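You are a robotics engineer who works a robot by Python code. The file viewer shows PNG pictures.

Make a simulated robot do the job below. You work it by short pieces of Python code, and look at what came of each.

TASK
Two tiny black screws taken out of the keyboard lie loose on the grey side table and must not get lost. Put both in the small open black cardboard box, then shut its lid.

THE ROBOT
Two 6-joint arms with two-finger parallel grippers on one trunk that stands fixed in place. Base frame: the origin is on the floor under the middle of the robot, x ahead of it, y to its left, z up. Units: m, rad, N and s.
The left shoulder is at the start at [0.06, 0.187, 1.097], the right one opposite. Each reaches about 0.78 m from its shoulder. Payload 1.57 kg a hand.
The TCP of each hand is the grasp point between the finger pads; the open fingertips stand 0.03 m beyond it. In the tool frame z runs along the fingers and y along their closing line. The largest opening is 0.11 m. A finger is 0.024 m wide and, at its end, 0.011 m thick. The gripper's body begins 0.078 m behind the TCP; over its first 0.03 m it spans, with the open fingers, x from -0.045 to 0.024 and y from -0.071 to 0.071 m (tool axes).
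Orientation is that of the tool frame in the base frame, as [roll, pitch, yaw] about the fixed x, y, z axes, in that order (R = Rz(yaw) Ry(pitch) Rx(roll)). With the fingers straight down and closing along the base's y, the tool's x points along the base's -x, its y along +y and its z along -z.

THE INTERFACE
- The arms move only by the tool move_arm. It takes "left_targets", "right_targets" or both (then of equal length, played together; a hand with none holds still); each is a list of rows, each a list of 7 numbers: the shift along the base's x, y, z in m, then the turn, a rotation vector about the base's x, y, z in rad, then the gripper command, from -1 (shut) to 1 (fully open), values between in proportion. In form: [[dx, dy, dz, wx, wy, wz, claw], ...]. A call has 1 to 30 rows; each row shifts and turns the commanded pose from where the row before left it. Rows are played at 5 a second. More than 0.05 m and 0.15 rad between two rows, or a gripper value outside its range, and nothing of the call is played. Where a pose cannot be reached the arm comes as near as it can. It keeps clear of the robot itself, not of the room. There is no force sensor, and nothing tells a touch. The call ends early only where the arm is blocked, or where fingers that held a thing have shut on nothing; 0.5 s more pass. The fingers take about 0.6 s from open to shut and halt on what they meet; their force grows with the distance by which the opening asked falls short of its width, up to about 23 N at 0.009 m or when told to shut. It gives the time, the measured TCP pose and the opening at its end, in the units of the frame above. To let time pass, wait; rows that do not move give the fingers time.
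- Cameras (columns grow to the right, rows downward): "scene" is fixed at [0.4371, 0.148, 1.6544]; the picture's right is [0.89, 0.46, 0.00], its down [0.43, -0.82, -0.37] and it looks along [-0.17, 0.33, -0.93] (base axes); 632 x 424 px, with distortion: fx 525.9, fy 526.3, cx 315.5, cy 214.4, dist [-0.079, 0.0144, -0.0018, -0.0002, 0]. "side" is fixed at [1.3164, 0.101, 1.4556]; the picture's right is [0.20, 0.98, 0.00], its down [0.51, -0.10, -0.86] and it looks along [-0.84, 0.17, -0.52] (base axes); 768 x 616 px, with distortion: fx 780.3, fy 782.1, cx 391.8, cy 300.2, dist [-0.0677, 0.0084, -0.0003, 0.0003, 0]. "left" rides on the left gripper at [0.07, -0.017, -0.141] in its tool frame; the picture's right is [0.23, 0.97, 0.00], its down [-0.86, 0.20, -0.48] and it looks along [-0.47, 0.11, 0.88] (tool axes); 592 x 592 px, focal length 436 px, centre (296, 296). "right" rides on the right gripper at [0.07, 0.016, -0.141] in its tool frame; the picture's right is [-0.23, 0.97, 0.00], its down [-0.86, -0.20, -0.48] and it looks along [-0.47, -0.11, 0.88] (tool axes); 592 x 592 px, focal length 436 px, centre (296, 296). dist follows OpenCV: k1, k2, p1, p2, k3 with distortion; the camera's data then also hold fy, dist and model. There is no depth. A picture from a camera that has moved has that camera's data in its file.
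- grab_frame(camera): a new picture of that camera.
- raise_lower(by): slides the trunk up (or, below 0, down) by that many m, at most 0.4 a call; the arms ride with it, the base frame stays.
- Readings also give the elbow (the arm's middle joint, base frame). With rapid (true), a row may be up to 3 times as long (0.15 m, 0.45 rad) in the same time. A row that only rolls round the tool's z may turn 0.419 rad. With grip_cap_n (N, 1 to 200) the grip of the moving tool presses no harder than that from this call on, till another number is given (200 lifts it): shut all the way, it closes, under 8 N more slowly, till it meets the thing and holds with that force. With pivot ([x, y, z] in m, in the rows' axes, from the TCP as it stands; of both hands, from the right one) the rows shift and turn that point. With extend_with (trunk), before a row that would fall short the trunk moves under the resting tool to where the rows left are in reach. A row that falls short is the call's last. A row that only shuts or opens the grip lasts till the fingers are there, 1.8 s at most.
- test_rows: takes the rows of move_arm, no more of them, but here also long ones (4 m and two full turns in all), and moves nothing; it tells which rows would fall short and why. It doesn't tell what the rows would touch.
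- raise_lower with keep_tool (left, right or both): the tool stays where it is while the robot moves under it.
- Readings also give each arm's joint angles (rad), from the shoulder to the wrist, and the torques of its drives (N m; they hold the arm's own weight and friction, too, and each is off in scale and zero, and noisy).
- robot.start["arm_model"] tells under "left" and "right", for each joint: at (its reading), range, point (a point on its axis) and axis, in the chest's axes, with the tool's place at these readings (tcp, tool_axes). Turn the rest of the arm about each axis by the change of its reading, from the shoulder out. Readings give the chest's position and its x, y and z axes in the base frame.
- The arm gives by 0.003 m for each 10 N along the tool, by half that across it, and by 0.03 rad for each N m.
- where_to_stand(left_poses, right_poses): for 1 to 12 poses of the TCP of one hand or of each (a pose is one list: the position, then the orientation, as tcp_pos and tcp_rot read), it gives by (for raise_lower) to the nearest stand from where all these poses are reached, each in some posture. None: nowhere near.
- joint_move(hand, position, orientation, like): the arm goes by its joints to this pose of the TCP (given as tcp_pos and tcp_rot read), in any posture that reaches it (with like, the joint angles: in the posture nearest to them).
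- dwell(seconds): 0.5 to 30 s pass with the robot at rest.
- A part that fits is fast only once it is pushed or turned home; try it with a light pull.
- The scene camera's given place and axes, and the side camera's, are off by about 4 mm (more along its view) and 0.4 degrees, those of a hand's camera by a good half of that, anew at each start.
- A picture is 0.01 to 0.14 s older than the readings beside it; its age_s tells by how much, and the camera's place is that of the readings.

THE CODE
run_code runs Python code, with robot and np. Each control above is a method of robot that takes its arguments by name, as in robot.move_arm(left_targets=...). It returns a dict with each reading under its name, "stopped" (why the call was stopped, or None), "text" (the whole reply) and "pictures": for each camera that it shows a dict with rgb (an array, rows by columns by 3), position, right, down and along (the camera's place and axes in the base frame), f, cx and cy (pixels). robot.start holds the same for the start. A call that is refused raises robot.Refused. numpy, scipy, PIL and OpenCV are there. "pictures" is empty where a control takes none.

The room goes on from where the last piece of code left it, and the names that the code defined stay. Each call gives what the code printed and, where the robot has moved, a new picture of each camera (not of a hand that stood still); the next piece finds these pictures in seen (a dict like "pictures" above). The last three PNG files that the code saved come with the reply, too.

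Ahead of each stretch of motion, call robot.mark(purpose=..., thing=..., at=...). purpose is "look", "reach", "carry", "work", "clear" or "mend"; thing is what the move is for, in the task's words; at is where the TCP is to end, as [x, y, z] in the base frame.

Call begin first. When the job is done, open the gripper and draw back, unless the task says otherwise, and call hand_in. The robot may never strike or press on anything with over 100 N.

Request:
begin()

```text
The code runs in /workdir/runs/start0.
clock: 0.0
left_tcp_pos: [0.1724, 0.5215, 0.9803]
left_tcp_rot: [-3.139, -0.001, 3.14]
left_gripper_width: 0.1101
left_joint angles: [1.25, 0.361, 0.0, 1.873, 0.0, 0.908, -1.25]
left_joint torques: [1.34, -8.39, 0.06, -3.18, -0.03, 0.06, -0.08]
left_elbow: [0.1004, 0.3142, 1.353]
right_tcp_pos: [0.4058, 0.0205, 0.9861]
right_tcp_rot: [-3.141, -0.001, -3.141]
right_gripper_width: 0.1102
right_joint angles: [-0.538, 0.513, 0.0, 1.595, 0.0, 1.033, 0.538]
right_joint torques: [-1.08, -11.67, 0.75, -5.02, -0.03, 0.09, 0.18]
right_elbow: [0.2067, -0.1012, 1.3284]
trunk travel left (down, up): [-0.625, 0.365]
chest position: [0.0004, 0.0029, 1.0961]
chest axes: [[1.0, -0.0002, -0.0005], [0.0002, 1.0, -0.0015], [0.0005, 0.0015, 1.0]]
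at 0 s; pictures: scene, right, left, side
```

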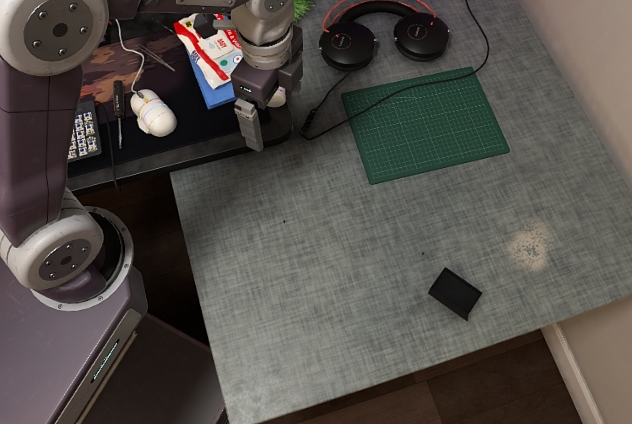

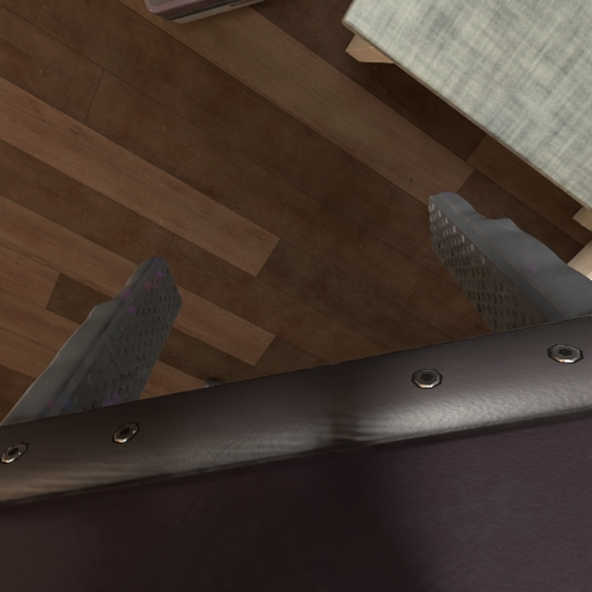

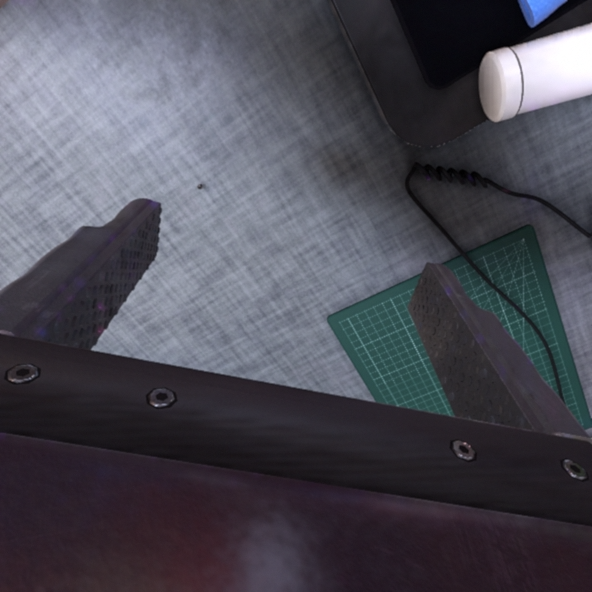

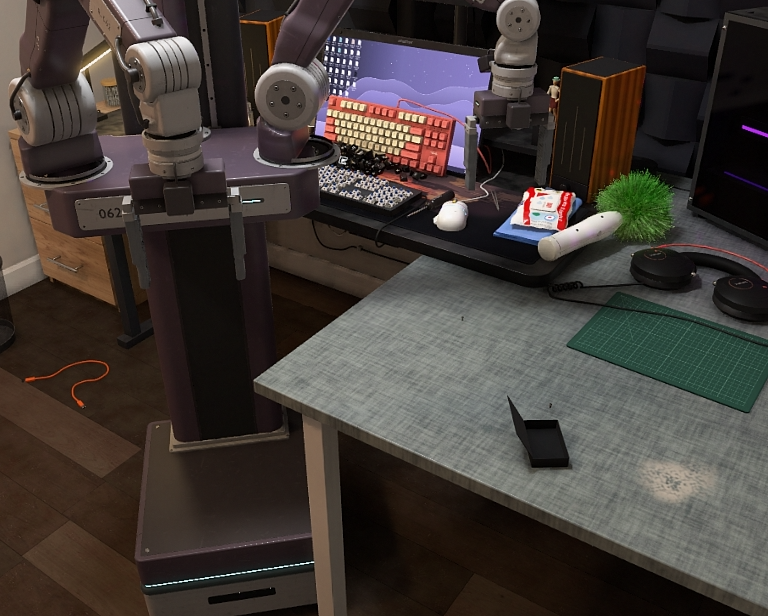

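```python
import cv2, json
from PIL import Image
S=robot.start
print(S.keys())
P0=S['pictures']
for k,v in P0.items():
    print(k,{a:(b if a!='rgb' else b.shape) for a,b in v.items()})
print(json.dumps(S['arm_model'],default=str))
def crop(p,u,v,r,s,name=None,gamma=1.0,interp=cv2.INTER_CUBIC):
    im=p['rgb']; u=int(u);v=int(v)
    imp=cv2.copyMakeBorder(np.ascontiguousarray(im),r,r,r,r,cv2.BORDER_CONSTANT)
    c=imp[v:v+2*r,u:u+2*r]
    c=cv2.resize(c,None,fx=s,fy=s,interpolation=interp)
    if gamma!=1: c=(255*(c/255.)**gamma).astype(np.uint8)
    if name: Image.fromarray(c).save(name)
    return c
crop(P0['scene'],450,285,50,9,'a.png',0.6)
crop(P0['side'],540,430,50,9,'b.png',0.6)
Image.fromarray(np.vstack([np.hstack([crop(P0['scene'],284,221,12,12),crop(P0['side'],462,318,12,12),crop(P0['left'],201,186,12,12)]),np.hstack([crop(P0['scene'],422,254,12,12),crop(P0['side'],550,405,12,12),crop(P0['left'],201,186,12,12)])])).save('c.png')
```

```text
dict_keys(['stopped', 'text', 'clock', 'left_tcp_pos', 'left_tcp_rot', 'left_gripper_width', 'left_joint angles', 'left_joint torques', 'left_elbow', 'right_tcp_pos', 'right_tcp_rot', 'right_gripper_width', 'right_joint angles', 'right_joint torques', 'right_elbow', 'trunk travel left (down, up)', 'chest position', 'chest axes', 'pictures', 'arm_model'])
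scene {'position': array([0.4371, 0.148 , 1.6544]), 'right': array([0.8887, 0.4586, 0.    ]), 'down': array([ 0.4256, -0.8247, -0.3725]), 'along': array([-0.1708,  0.331 , -0.928 ]), 'f': 525.9, 'cx': 315.5, 'cy': 214.4, 'fy': 526.3, 'dist': array([-0.079 ,  0.0144, -0.0018, -0.0002,  0.    ]), 'model': 'radial', 'age_s': 0.099, 'rgb': (424, 632, 3)}
right {'position': array([0.3357, 0.0368, 1.1267]), 'right': array([ 0.2282,  0.9736, -0.0013]), 'down': array([ 0.8555, -0.1999,  0.4778]), 'along': array([ 0.4649, -0.1102, -0.8785]), 'f': 436.2, 'cx': 296.0, 'cy': 296.0, 'age_s': 0.03, 'rgb': (592, 592, 3)}
left {'position': array([0.1016, 0.5039, 1.1223]), 'right': array([-0.2261,  0.9741,  0.0011]), 'down': array([0.856 , 0.1981, 0.4776]), 'along': array([ 0.4649,  0.1089, -0.8786]), 'f': 436.2, 'cx': 296.0, 'cy': 296.0, 'age_s': 0.039, 'rgb': (592, 592, 3)}
side {'position': array([1.3164, 0.101 , 1.4556]), 'right': array([0.1957, 0.9807, 0.    ]), 'down': array([ 0.5069, -0.1011, -0.8561]), 'along': array([-0.8395,  0.1675, -0.5169]), 'f': 780.3, 'cx': 391.8, 'cy': 300.2, 'fy': 782.1, 'dist': array([-0.0677,  0.0084, -0.0003,  0.0003,  0.    ]), 'model': 'radial', 'age_s': 0.091, 'rgb': (616, 768, 3)}
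{"left": {"at": [1.24948, 0.36146, 0.0, 1.87221, -0.00035, 0.9074, -1.24913], "range": [[-2.25147, 2.25147], [-0.31416, 2.70526], [0.0, 0.0], [0.03491, 2.56563], [-2.86234, 2.86234], [-0.95993, 2.00713], [-3.00197, 3.00197]], "point": [[0.0595, 0.1859, -0.0994], [0.0594, 0.1857, 0.0006], [0.069, 0.2144, 0.0809], [0.1011, 0.3108, 0.2563], [0.1276, 0.3905, 0.2332], [0.1702, 0.5185, 0.1283], [0.1703, 0.5186, 0.0583]], "axis": [[-0.0005, -0.0015, 1.0], [-0.9488, 0.3159, 0.0], [0.0, 0.0, 0.0], [-0.9488, 0.3159, 0.0], [-0.2493, -0.7488, 0.6141], [-0.9487, 0.3161, 0.0002], [-0.0005, -0.0021, 1.0]], "slides": [false, false, false, false, false, false, false], "tcp": [0.1703, 0.519, -0.1147], "tool_axes": [[-1.0, 0.0, -0.0005], [0.0, 1.0, 0.0021], [0.0005, 0.0021, -1.0]]}, "right": {"at": [-0.53721, 0.51243, 0.0, 1.59523, 0.00035, 1.03358, 0.53721], "range": [[-2.25147, 2.25147], [-0.31416, 2.70526], [0.0, 0.0], [0.03491, 2.56563], [-2.86234, 2.86234], [-0.95993, 2.00713], [-3.00197, 3.00197]], "point": [[0.0595, -0.1889, -0.0999], [0.0594, -0.189, 0.0001], [0.0955, -0.1676, 0.0748], [0.2047, -0.1028, 0.2329], [0.2787, -0.0587, 0.2206], [0.4049, 0.0166, 0.1333], [0.405, 0.0167, 0.0633]], "axis": [[0.0005, 0.0015, -1.0], [-0.5117, 0.8592, 0.001], [0.0, 0.0, 0.0], [-0.5117, 0.8592, 0.001], [0.7386, 0.4405, -0.5104], [-0.5115, 0.8593, 0.0014], [0.0006, 0.002, -1.0]], "slides": [false, false, false, false, false, false, false], "tcp": [0.4051, 0.0171, -0.1097], "tool_axes": [[-1.0, 0.0003, -0.0006], [0.0003, 1.0, 0.002], [0.0006, 0.002, -1.0]]}}
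at 0 s; pictures: a.png, b.png, c.png
```

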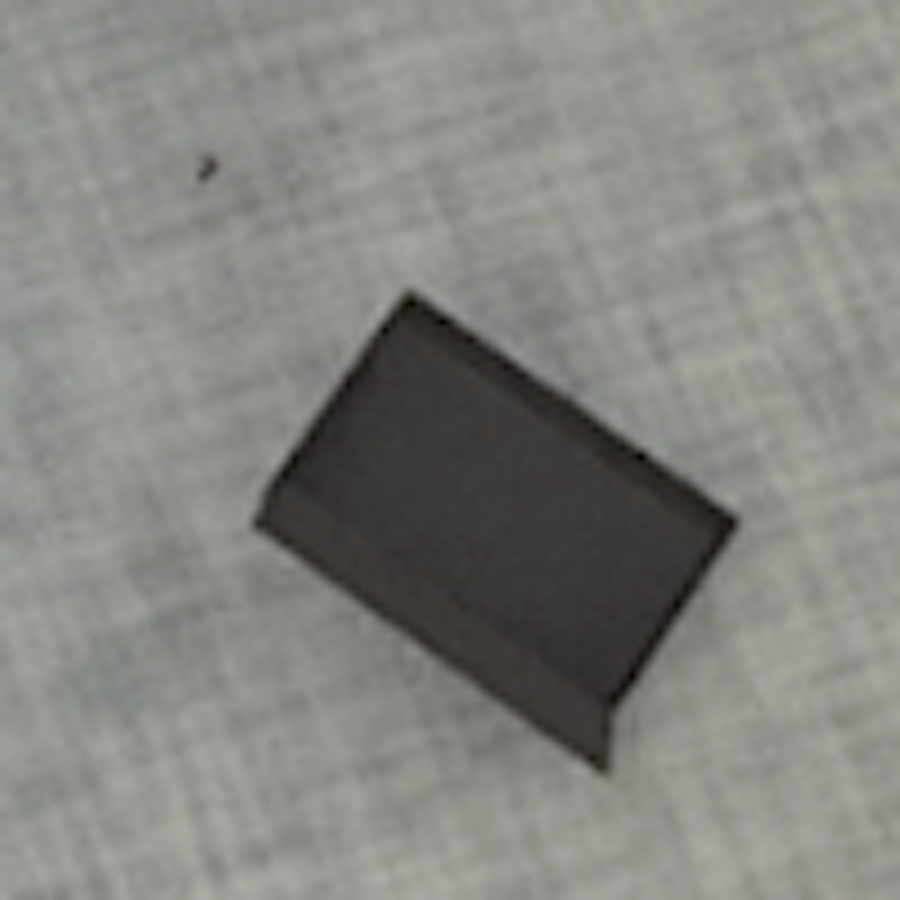

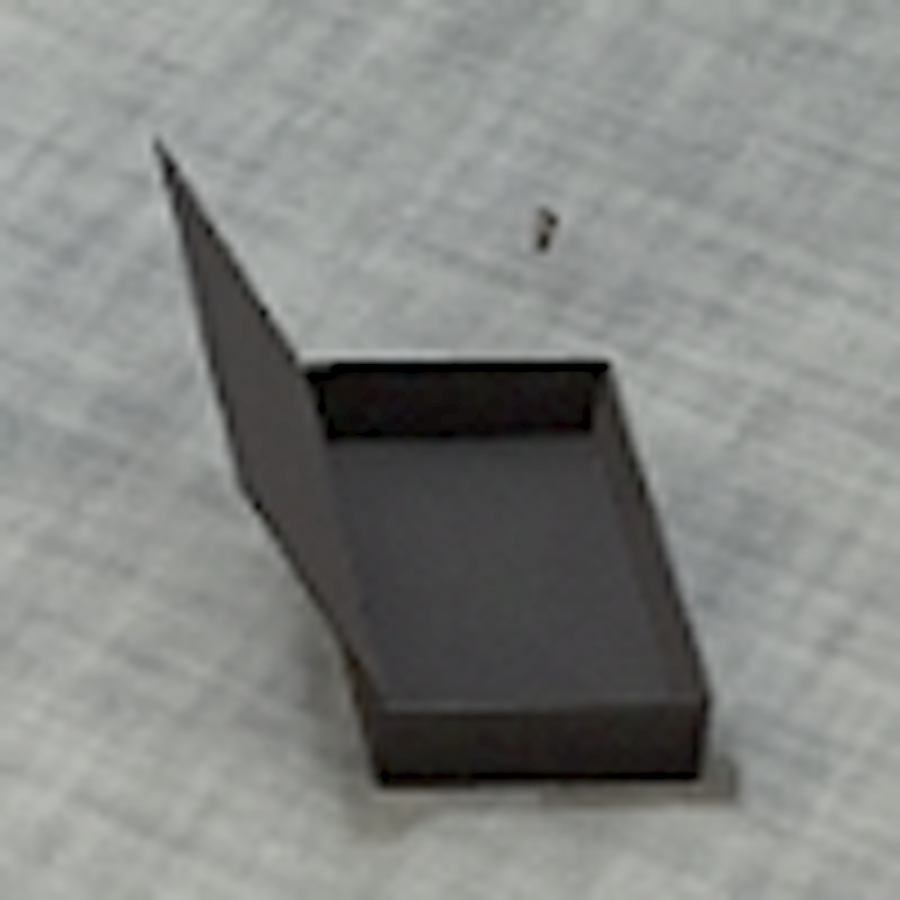

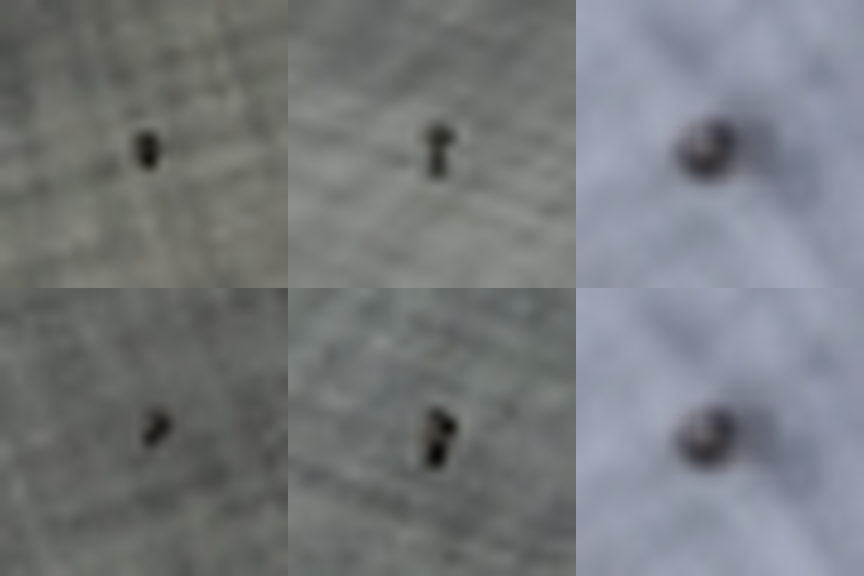

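```python
from scipy.spatial.transform import Rotation as Rot
def Kd(p):
    K=np.array([[p['f'],0,p['cx']],[0,p.get('fy',p['f']),p['cy']],[0,0,1.]])
    return K,np.array(p.get('dist',np.zeros(5)),float)
def Rc(p):
    M=np.array([p['right'],p['down'],p['along']],float)
    U,_,V=np.linalg.svd(M); return U@V
def ray(p,u,v):
    K,d=Kd(p)
    x=cv2.undistortPoints(np.array([[[u,v]]],float),K,d)[0,0]
    r=Rc(p).T@np.array([x[0],x[1],1]); return np.array(p['position']),r/np.linalg.norm(r)
def proj(p,X):
    K,d=Kd(p); X=np.atleast_2d(X).astype(float)
    Xc=(X-p['position'])@Rc(p).T
    return cv2.projectPoints(Xc,np.zeros(3),np.zeros(3),K,d)[0][:,0].squeeze()
def tri(obs):
    A=np.zeros((3,3));b=np.zeros(3);rs=[]
    for p,u,v in obs:
        o,r=ray(p,u,v);M=np.eye(3)-np.outer(r,r);A+=M;b+=M@o;rs.append((o,M))
    X=np.linalg.solve(A,b)
    return X,[round(float(np.linalg.norm(M@(X-o))),4) for o,M in rs]
def onz(p,u,v,z):
    o,r=ray(p,u,v);return o+r*(z-o[2])/r[2]
np.set_printoptions(precision=4,suppress=True)
sc,sd,lf,rt=P0['scene'],P0['side'],P0['left'],P0['right']
def A(x,y): return (sc,400+(x+.5)/9-.5,235+(y+.5)/9-.5)
def B(x,y): return (sd,490+(x+.5)/9-.5,380+(y+.5)/9-.5)
print('s1',tri([(sc,283.8,221),(sd,462,318),(lf,199.5,186)]))
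print('s1',tri([(sc,283.8,221),(sd,462,318)]))
print('s2',tri([(sc,422.5,253.2),(sd,550,405)]))
for n,a,b in [('front -x top',(410,288),(610,360)),('front +x top',(740,520),(712,700)),('hinge +x',(612,708),(385,710)),('hinge -x',(268,492),(302,365)),('lid -x',(253,524),(155,135)),('lid +x',(610,776),(240,485))]:
    print(n,tri([A(*a),B(*b)]))
print('table corner',tri([(sc,170.5,172.5),(sd,422,255.5)]))
print('mat',tri([(sc,370.5,184),(sd,567.5,345)]),tri([(sc,370.5,184),(sd,567.5,345),(lf,328,318)]))
print('mat',tri([(sc,341.5,93.5),(sd,618,292.5)]),tri([(sc,341.5,93.5),(sd,618,292.5),(lf,532,224)]))
print('mat',tri([(sc,510,152),(sd,748,411)]))
Image.fromarray(cv2.resize(sc['rgb'],None,fx=2.5,fy=2.5,interpolation=cv2.INTER_CUBIC)).save('a.png')
Image.fromarray(cv2.resize(sd['rgb'][230:,240:],None,fx=3,fy=3,interpolation=cv2.INTER_CUBIC)).save('b.png')
```

```text
s1 (array([0.2195, 0.4418, 0.7287]), [0.0028, 0.0025, 0.0004])
s1 (array([0.22  , 0.4413, 0.7294]), [0.0026, 0.0026])
s2 (array([0.4784, 0.5028, 0.7308]), [0.0032, 0.0032])
front -x top (array([0.5247, 0.4943, 0.7422]), [0.0036, 0.0036])
front +x top (array([0.6018, 0.4799, 0.7427]), [0.0037, 0.0037])
hinge +x (array([0.5927, 0.4329, 0.7417]), [0.003, 0.003])
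hinge -x (array([0.5157, 0.4446, 0.7417]), [0.0054, 0.0054])
lid -x (array([0.5112, 0.4204, 0.7883]), [0.0031, 0.0031])
lid +x (array([0.5894, 0.4073, 0.7867]), [0.0032, 0.0032])
table corner (array([-0.031 ,  0.4297,  0.7229]), [0.0019, 0.0019])
mat (array([0.3329, 0.5889, 0.7276]), [0.0043, 0.0043]) (array([0.331, 0.591, 0.725]), [0.0051, 0.0039, 0.0016])
mat (array([0.1897, 0.7491, 0.7274]), [0.0021, 0.0021]) (array([0.1865, 0.7523, 0.7246]), [0.0038, 0.0016, 0.0024])
mat (array([0.554 , 0.7817, 0.7317]), [0.0048, 0.0048])
at 0 s; pictures: a.png, b.png
```

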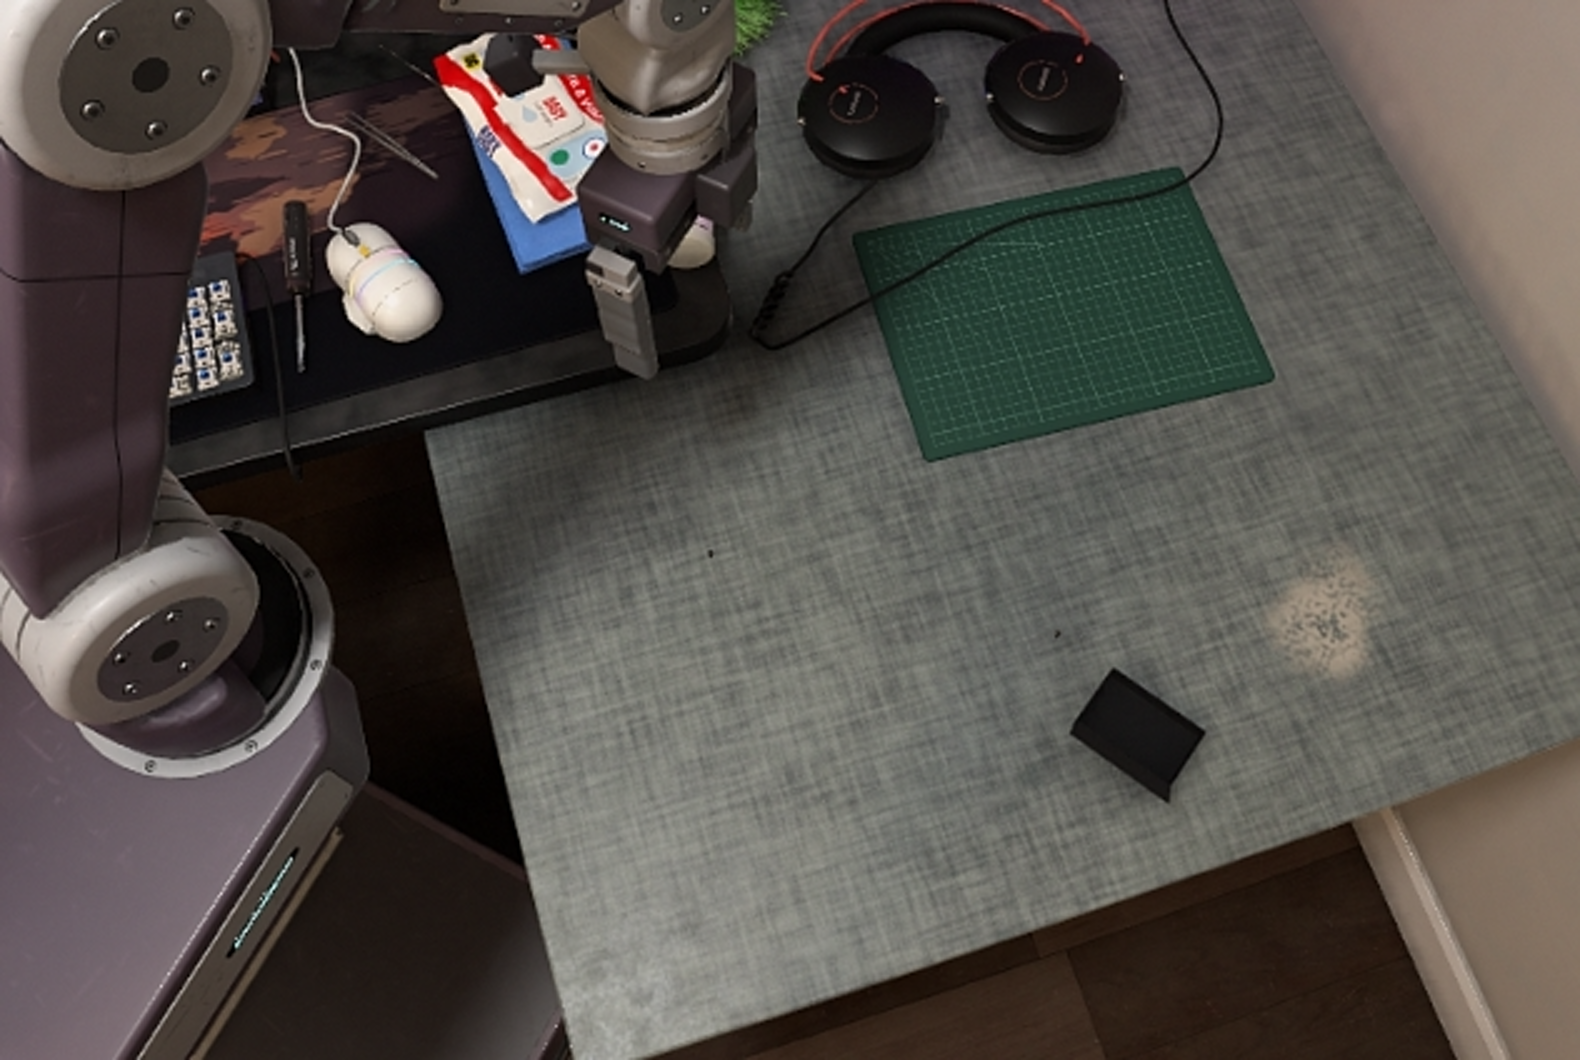

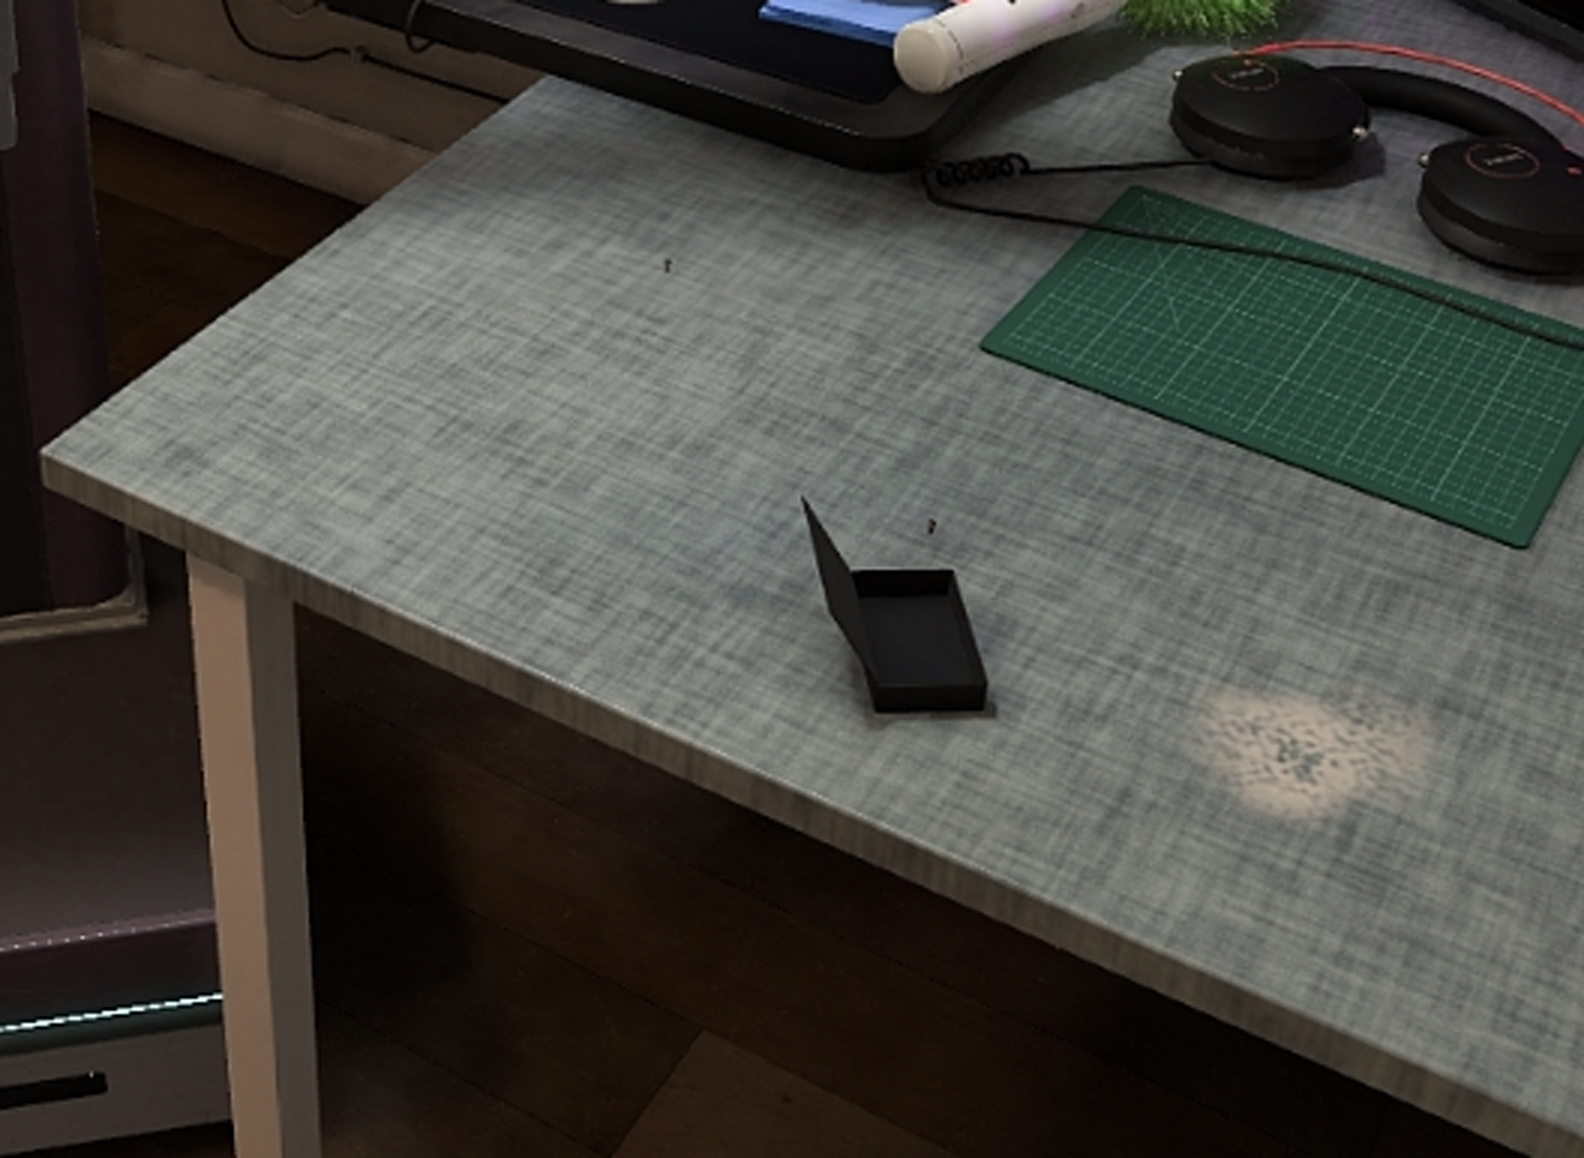

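```python
def avg(cam,n=6):
    ps=[robot.grab_frame(camera=cam) for _ in range(n)]
    p=dict(ps[-1]['pictures'][cam]); 
    p['rgb']=np.mean([q['pictures'][cam]['rgb'].astype(float) for q in ps],0).round().astype(np.uint8)
    p['rd']={k:v for k,v in ps[-1].items() if k!='pictures'}
    return p
L0=avg('left');SC0=avg('scene');SD0=avg('side');R0=avg('right',3)
print(L0['rd'])
print({k:v for k,v in L0.items() if k not in('rgb','rd')})
Image.fromarray(np.hstack([crop(L0,130,260,100,4,gamma=.6),crop(L0,470,330,100,4,gamma=.6)])).save('a.png')
Image.fromarray(np.hstack([crop(SD0,510,140,70,5,gamma=.6),crop(SC0,260,110,50,7,gamma=.6)])).save('b.png')
Image.fromarray(np.vstack([np.hstack([crop(SC0,284,221,12,16),crop(SD0,462,318,12,16),crop(L0,201,186,12,16)]),np.hstack([crop(SC0,422,254,12,16),crop(SD0,550,405,12,16),crop(L0,201,186,12,16,interp=cv2.INTER_NEAREST)])])).save('c.png')
d=[np.pi,0,np.pi]
print(robot.where_to_stand(left_poses=[[0.22,0.442,0.755]+d,[0.478,0.503,0.755]+d,[0.56,0.465,0.77]+d,[0.55,0.39,0.8]+d])['text'])
```

```text
{'stopped': None, 'text': 'taken', 'taken': ''}
{'position': array([0.1016, 0.5039, 1.1223]), 'right': array([-0.2261,  0.9741,  0.0011]), 'down': array([0.856 , 0.1981, 0.4776]), 'along': array([ 0.4649,  0.1089, -0.8786]), 'f': 436.2, 'cx': 296.0, 'cy': 296.0, 'age_s': 0.039}
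by: None
at 0 s; pictures: scene, side, a.png, b.png, c.png
```

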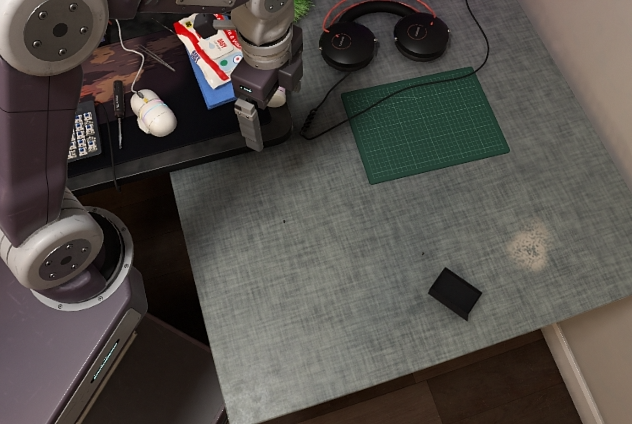

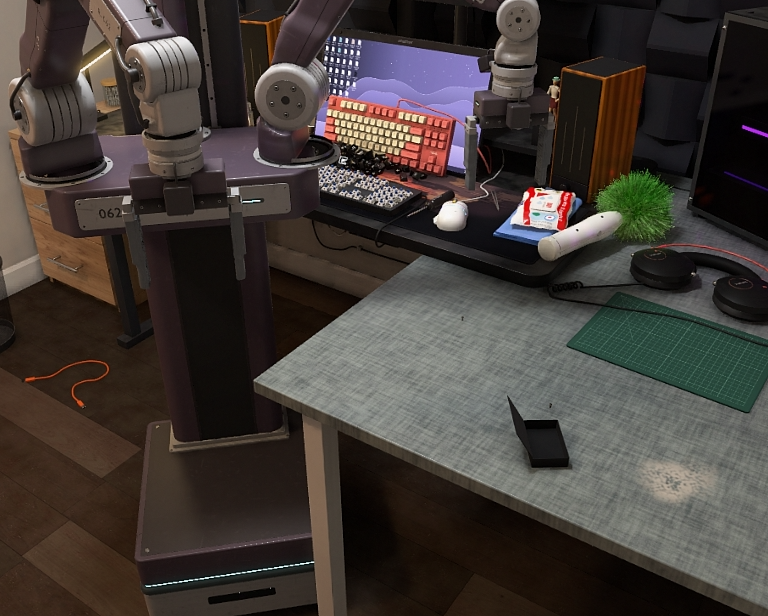

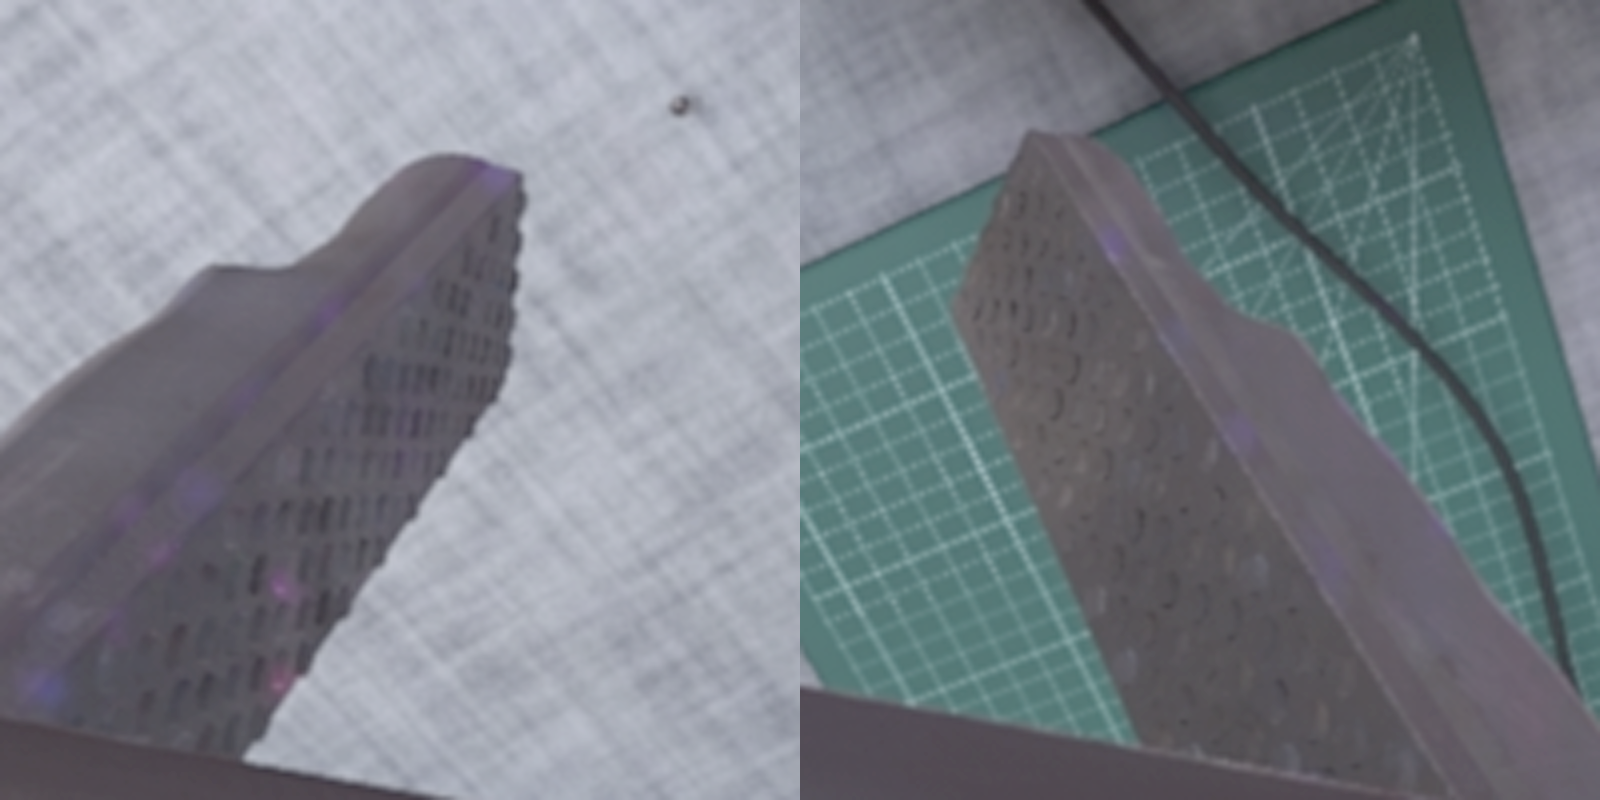

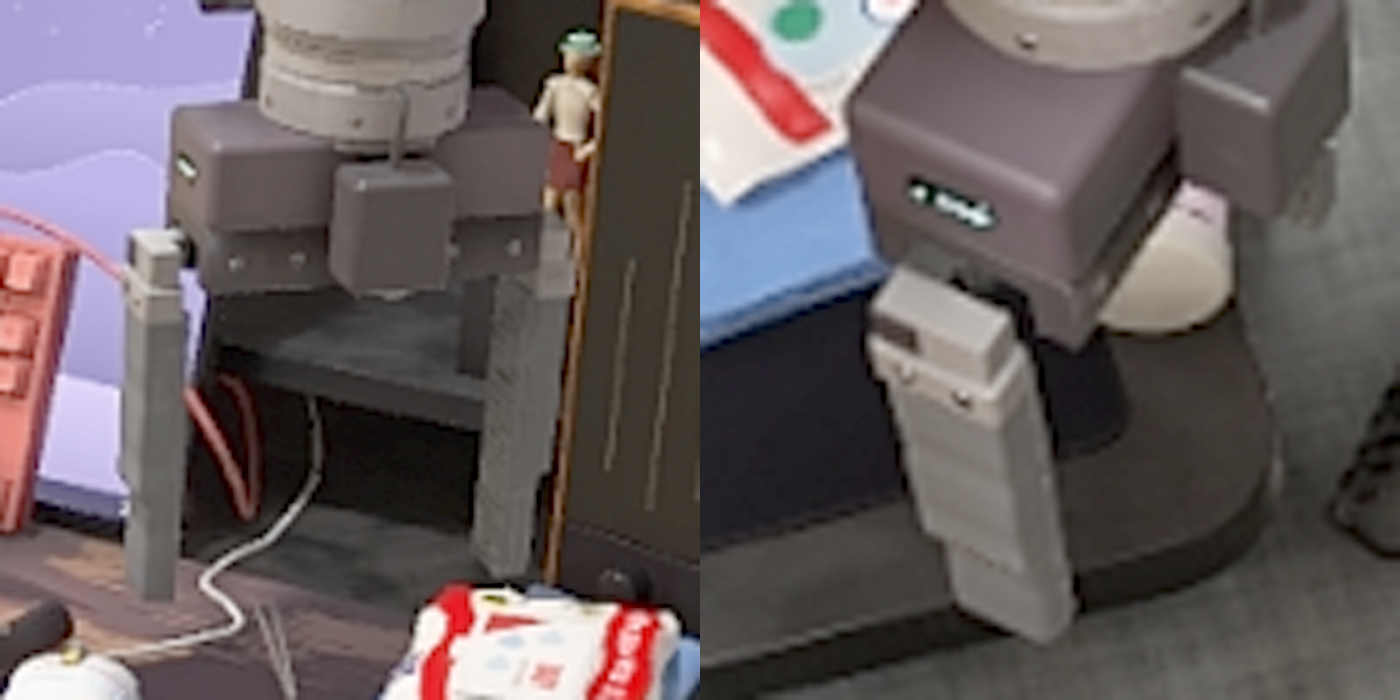

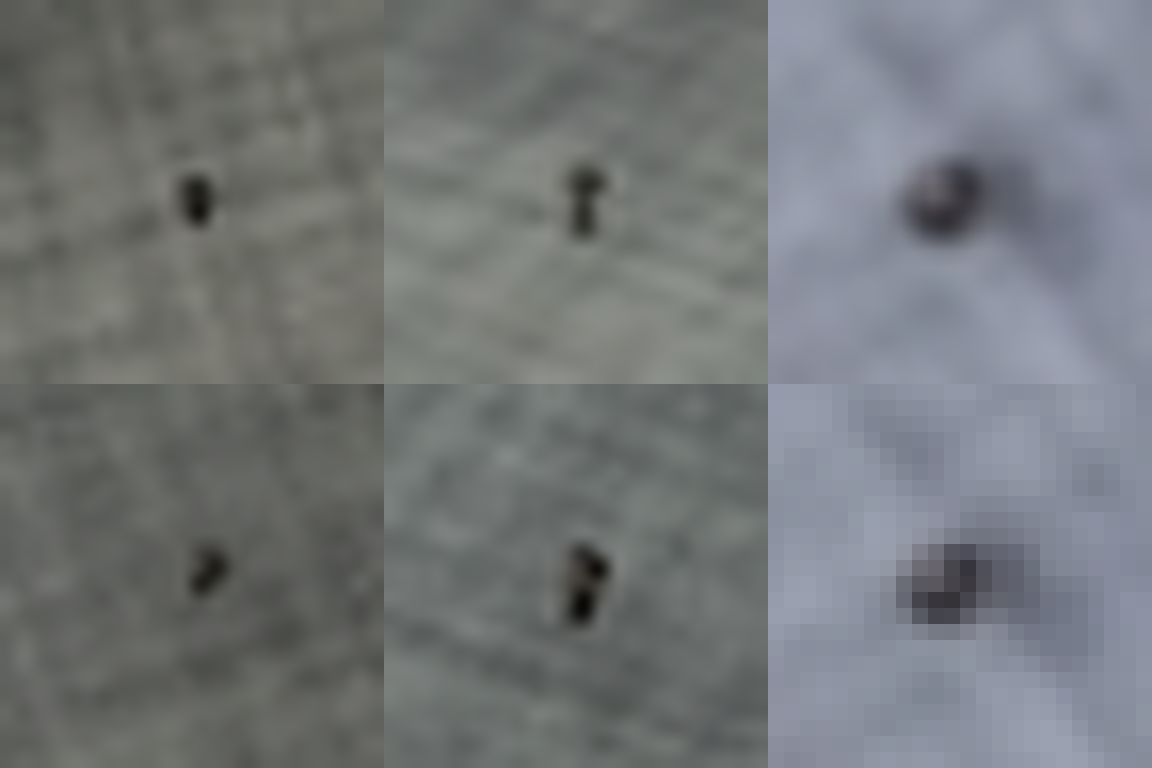

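```python
from scipy.optimize import least_squares
def Rt(rpy): return Rot.from_euler('xyz',rpy).as_matrix()
T0=np.array(S['left_tcp_pos']);RT0=Rt(S['left_tcp_rot'])
print(S['left_tcp_pos'],S['left_tcp_rot'])
print('cam in tool',RT0.T@(lf['position']-T0),(Rc(lf)@RT0))
im=cv2.resize((255*(L0['rgb']/255.)**.6).astype(np.uint8),None,fx=8,fy=8,interpolation=cv2.INTER_CUBIC)
for sy in(-1,1):
  for sx in(-1,1):
    for yy,zz in((0.055,0.03),(0.066,0.03),(0.055,0.0)):
        uv=proj(lf,T0+RT0@np.array([sx*.012,sy*yy,zz]));print(sx,sy,yy,zz,uv)
        cv2.circle(im,tuple(((uv+.5)*8).astype(int).tolist()),4,(255,0,0),-1)
Image.fromarray(np.hstack([im[180*8:280*8,90*8:190*8],im[245*8:345*8,390*8:490*8]])).save('a.png')
AM=S['arm_model']['left']
def fk(q,chest=None):
    chest=np.array(S['chest position']) if chest is None else chest
    R=np.eye(3);t=np.zeros(3)
    for i in range(7):
        ax=np.array(AM['axis'][i]);
        if np.linalg.norm(ax)<.5: continue
        Ri=Rot.from_rotvec(ax/np.linalg.norm(ax)*(q[i]-AM['at'][i])).as_matrix();p=np.array(AM['point'][i])
        t=t+R@(p-Ri@p);R=R@Ri
    CA=np.array(S['chest axes']).T
    return chest+CA@(R@np.array(AM['tcp'])+t),CA@R@np.array(AM['tool_axes']).T
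def ik(p,R,q0=None,chest=None):
    q0=np.array(AM['at']) if q0 is None else np.array(q0)
    idx=[0,1,3,4,5,6];rg=np.array(AM['range'])[idx]
    def f(x):
        q=np.zeros(7);q[idx]=x;a,b=fk(q,chest);return np.r_[a-p,0.3*Rot.from_matrix(b@R.T).as_rotvec()]
    r=least_squares(f,q0[idx],bounds=(rg[:,0],rg[:,1]));q=np.zeros(7);q[idx]=r.x
    return q,round(float(np.linalg.norm(r.fun)),4)
DOWN=np.diag([-1.,1,-1])
def Rz(a): return Rot.from_euler('z',a,degrees=True).as_matrix()
def ori(yaw,tilt=0,tdir=None):
    # fingers point outward along tdir by tilt deg
    tdir=yaw if tdir is None else tdir
    ax=Rz(tdir)@np.array([0,-1.,0])
    return Rot.from_rotvec(ax*np.radians(tilt)).as_matrix()@Rz(yaw)@DOWN
print(fk(S['left_joint angles']))
for p,R in [([.22,.442,.757],ori(0)),([.22,.442,.757],ori(30)),([.478,.503,.757],ori(0)),([.478,.503,.757],ori(35,5)),([.478,.503,.757],ori(35,8)),([.545,.465,.76],ori(-10,15,10)),([.545,.465,.76],ori(-10,20,-10)),([.535,.465,.76],ori(-10,15,-10)),([.535,.39,.80],ori(-10,15,-10))]:
    print(p,R[:,2],ik(np.array(p),R))
```

```text
[0.1724, 0.5215, 0.9803] [-3.139, -0.001, 3.14]
cam in tool [ 0.0709 -0.0181 -0.1419] [[ 0.2276  0.9737 -0.0034]
 [-0.8552  0.1982 -0.4789]
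 [-0.4657  0.1119  0.8779]]
-1 -1 0.055 0.03 [165.6111 251.9278]
-1 -1 0.066 0.03 [139.3654 246.4673]
-1 -1 0.055 0.0 [144.2988 284.0372]
1 -1 0.055 0.03 [170.9262 197.7035]
1 -1 0.066 0.03 [143.0224 191.5042]
1 -1 0.055 0.0 [148.9497 222.5816]
-1 1 0.055 0.03 [410.0866 302.7917]
-1 1 0.066 0.03 [432.8695 307.5318]
-1 1 0.055 0.0 [427.8822 340.4117]
1 1 0.055 0.03 [429.7006 255.1951]
1 1 0.066 0.03 [453.7112 260.5295]
1 1 0.055 0.0 [451.963  287.6139]
(array([0.1705, 0.5214, 0.9805]), array([[-1.    ,  0.0003, -0.    ],
       [ 0.0003,  1.    , -0.0004],
       [ 0.    , -0.0004, -1.    ]]))
[0.22, 0.442, 0.757] [ 0.  0. -1.] (array([ 1.0073,  0.9014,  0.    ,  2.1536, -0.0008,  0.0866, -1.0063]), 0.0)
[0.22, 0.442, 0.757] [ 0.  0. -1.] (array([ 1.0074,  0.9015,  0.    ,  2.1534, -0.0008,  0.0867, -0.4827]), 0.0)
[0.478, 0.503, 0.757] [ 0.  0. -1.] (array([ 0.6449,  1.4633,  0.    ,  0.6189, -0.0001,  1.0594, -0.6445]), 0.0)
[0.478, 0.503, 0.757] [ 0.0714  0.05   -0.9962] (array([ 0.6464,  1.3337,  0.    ,  0.9167,  0.0041,  0.804 , -0.038 ]), 0.0)
[0.478, 0.503, 0.757] [ 0.114   0.0798 -0.9903] (array([ 0.6473,  1.283 ,  0.    ,  1.0425,  0.0079,  0.6766, -0.0419]), 0.0)
[0.545, 0.465, 0.76] [ 0.2549  0.0449 -0.9659] (array([ 0.5604,  1.3349,  0.    ,  0.9342,  0.1645,  0.6357, -0.8555]), 0.0)
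[0.545, 0.465, 0.76] [ 0.3368 -0.0594 -0.9397] (array([ 0.6249,  1.3429,  0.    ,  0.9453,  0.4183,  0.6477, -1.1087]), 0.0)
[0.535, 0.465, 0.76] [ 0.2549 -0.0449 -0.9659] (array([ 0.6077,  1.3525,  0.    ,  0.8931,  0.2777,  0.7275, -0.9744]), 0.0)
[0.535, 0.39, 0.8] [ 0.2549 -0.0449 -0.9659] (array([ 0.4748,  1.098 ,  0.    ,  1.2982,  0.301 ,  0.5555, -0.8903]), 0.0)
at 0 s; pictures: a.png
```

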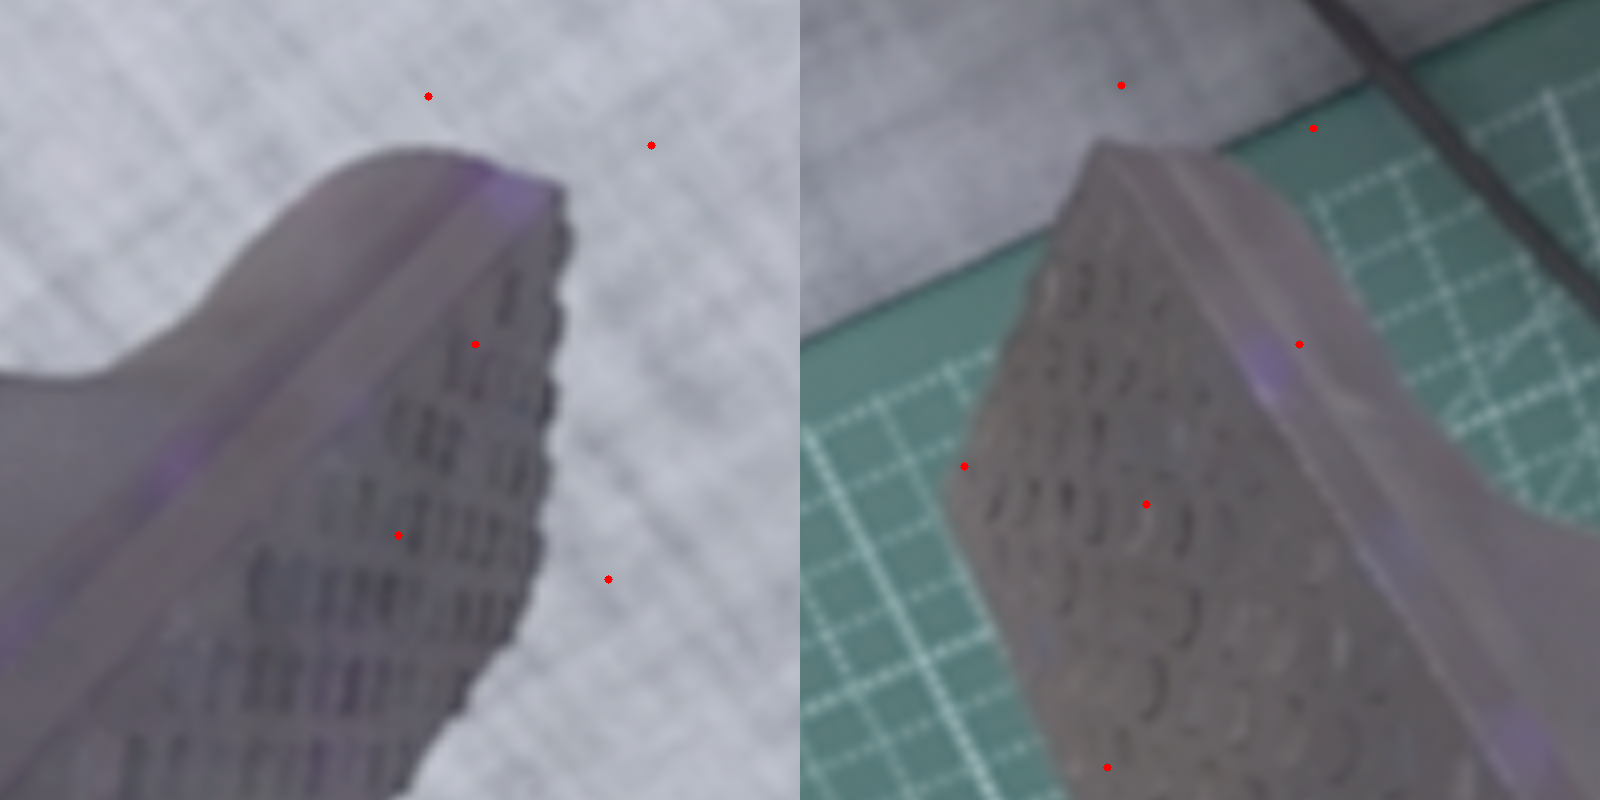

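```python
cmd={'p':np.array([0.1718,0.5213,0.9808]),'R':ori(0),'w':0.11}
def claw(w): return float(np.clip(2*w/0.11-1,-1,1))
from scipy.interpolate import CubicSpline,PchipInterpolator
def plan(pts,R=None,w=None,n=None,v=0.14,wspan=(0,1),rspan=(0,1)):
    pts=np.vstack([cmd['p'],np.atleast_2d(pts)]);R=cmd['R'] if R is None else R;w=cmd['w'] if w is None else w
    s=np.r_[0,np.cumsum(np.linalg.norm(np.diff(pts,axis=0),axis=1)+1e-9)];Ln=s[-1]
    f=PchipInterpolator(s/Ln,pts)
    rv=Rot.from_matrix(R@cmd['R'].T).as_rotvec()
    if n is None: n=int(np.clip(np.ceil(max(Ln/v*5,np.linalg.norm(rv)/0.07/(rspan[1]-rspan[0]))),3,30))
    t=np.linspace(0,1,n+1);sm=lambda t:3*t**2-2*t**3
    u=sm(t);P=f(u)
    ur=sm(np.clip((t-rspan[0])/(rspan[1]-rspan[0]),0,1));uw=np.clip((t-wspan[0])/(wspan[1]-wspan[0]),0,1)
    rows=[[*map(float,P[i+1]-P[i]),*map(float,rv*(ur[i+1]-ur[i])),claw(cmd['w']+(w-cmd['w'])*uw[i+1])] for i in range(n)]
    return rows,{'p':pts[-1].copy(),'R':R,'w':w}
log=[]
def show(r):
    print('stopped',r['stopped'],'| t',r['clock'],'pos',r['left_tcp_pos'],'rot',r['left_tcp_rot'],'w',r['left_gripper_width'],'\n q',r['left_joint angles'],'tau',r['left_joint torques'],'chest',r['chest position'],'\n cmd',cmd['p'])
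def go(pts,R=None,w=None,kw={},**k):
    rows,c=plan(pts,R,w,**k)
    r=robot.move_arm(left_targets=rows,**kw);cmd.update(c);log.append((dict(cmd),r));show(r)
    if r['stopped']: print(r['text'])
    return r
tgt=[0.222,0.442,0.805]
rows,_=plan(tgt,w=0.028,n=9,wspan=(0,.8))
t=robot.test_rows(left_targets=rows);print(t['text'])
robot.mark(purpose='reach',thing='first tiny black screw',at=[0.222,0.442,0.757])
r=go(tgt,w=0.028,n=9,wspan=(0,.8))
L1=avg('left');print({k:v for k,v in L1.items() if k not in('rgb','rd')})
crop(L1,296,220,100,5,'a.png',.7)
```

```text
every row is in reach
stopped None | t 3.1 pos [0.2199, 0.4431, 0.8049] rot [-3.139, 0.0, 3.14] w 0.0272 
 q [1.007, 0.73, 0.0, 2.204, 0.007, 0.206, -1.016] tau [1.37, -9.61, -0.1, -0.89, 0.0, 0.02, -0.11] chest [0.0007, 0.0028, 1.0961] 
 cmd [0.222 0.442 0.805]
{'position': array([0.1495, 0.4245, 0.9451]), 'right': array([-0.226 ,  0.9741, -0.0028]), 'down': array([0.8548, 0.1997, 0.479 ]), 'along': array([ 0.4672,  0.1057, -0.8778]), 'f': 436.2, 'cx': 296.0, 'cy': 296.0, 'age_s': 0.041}
at 3 s; pictures: scene, left, side, a.png
```

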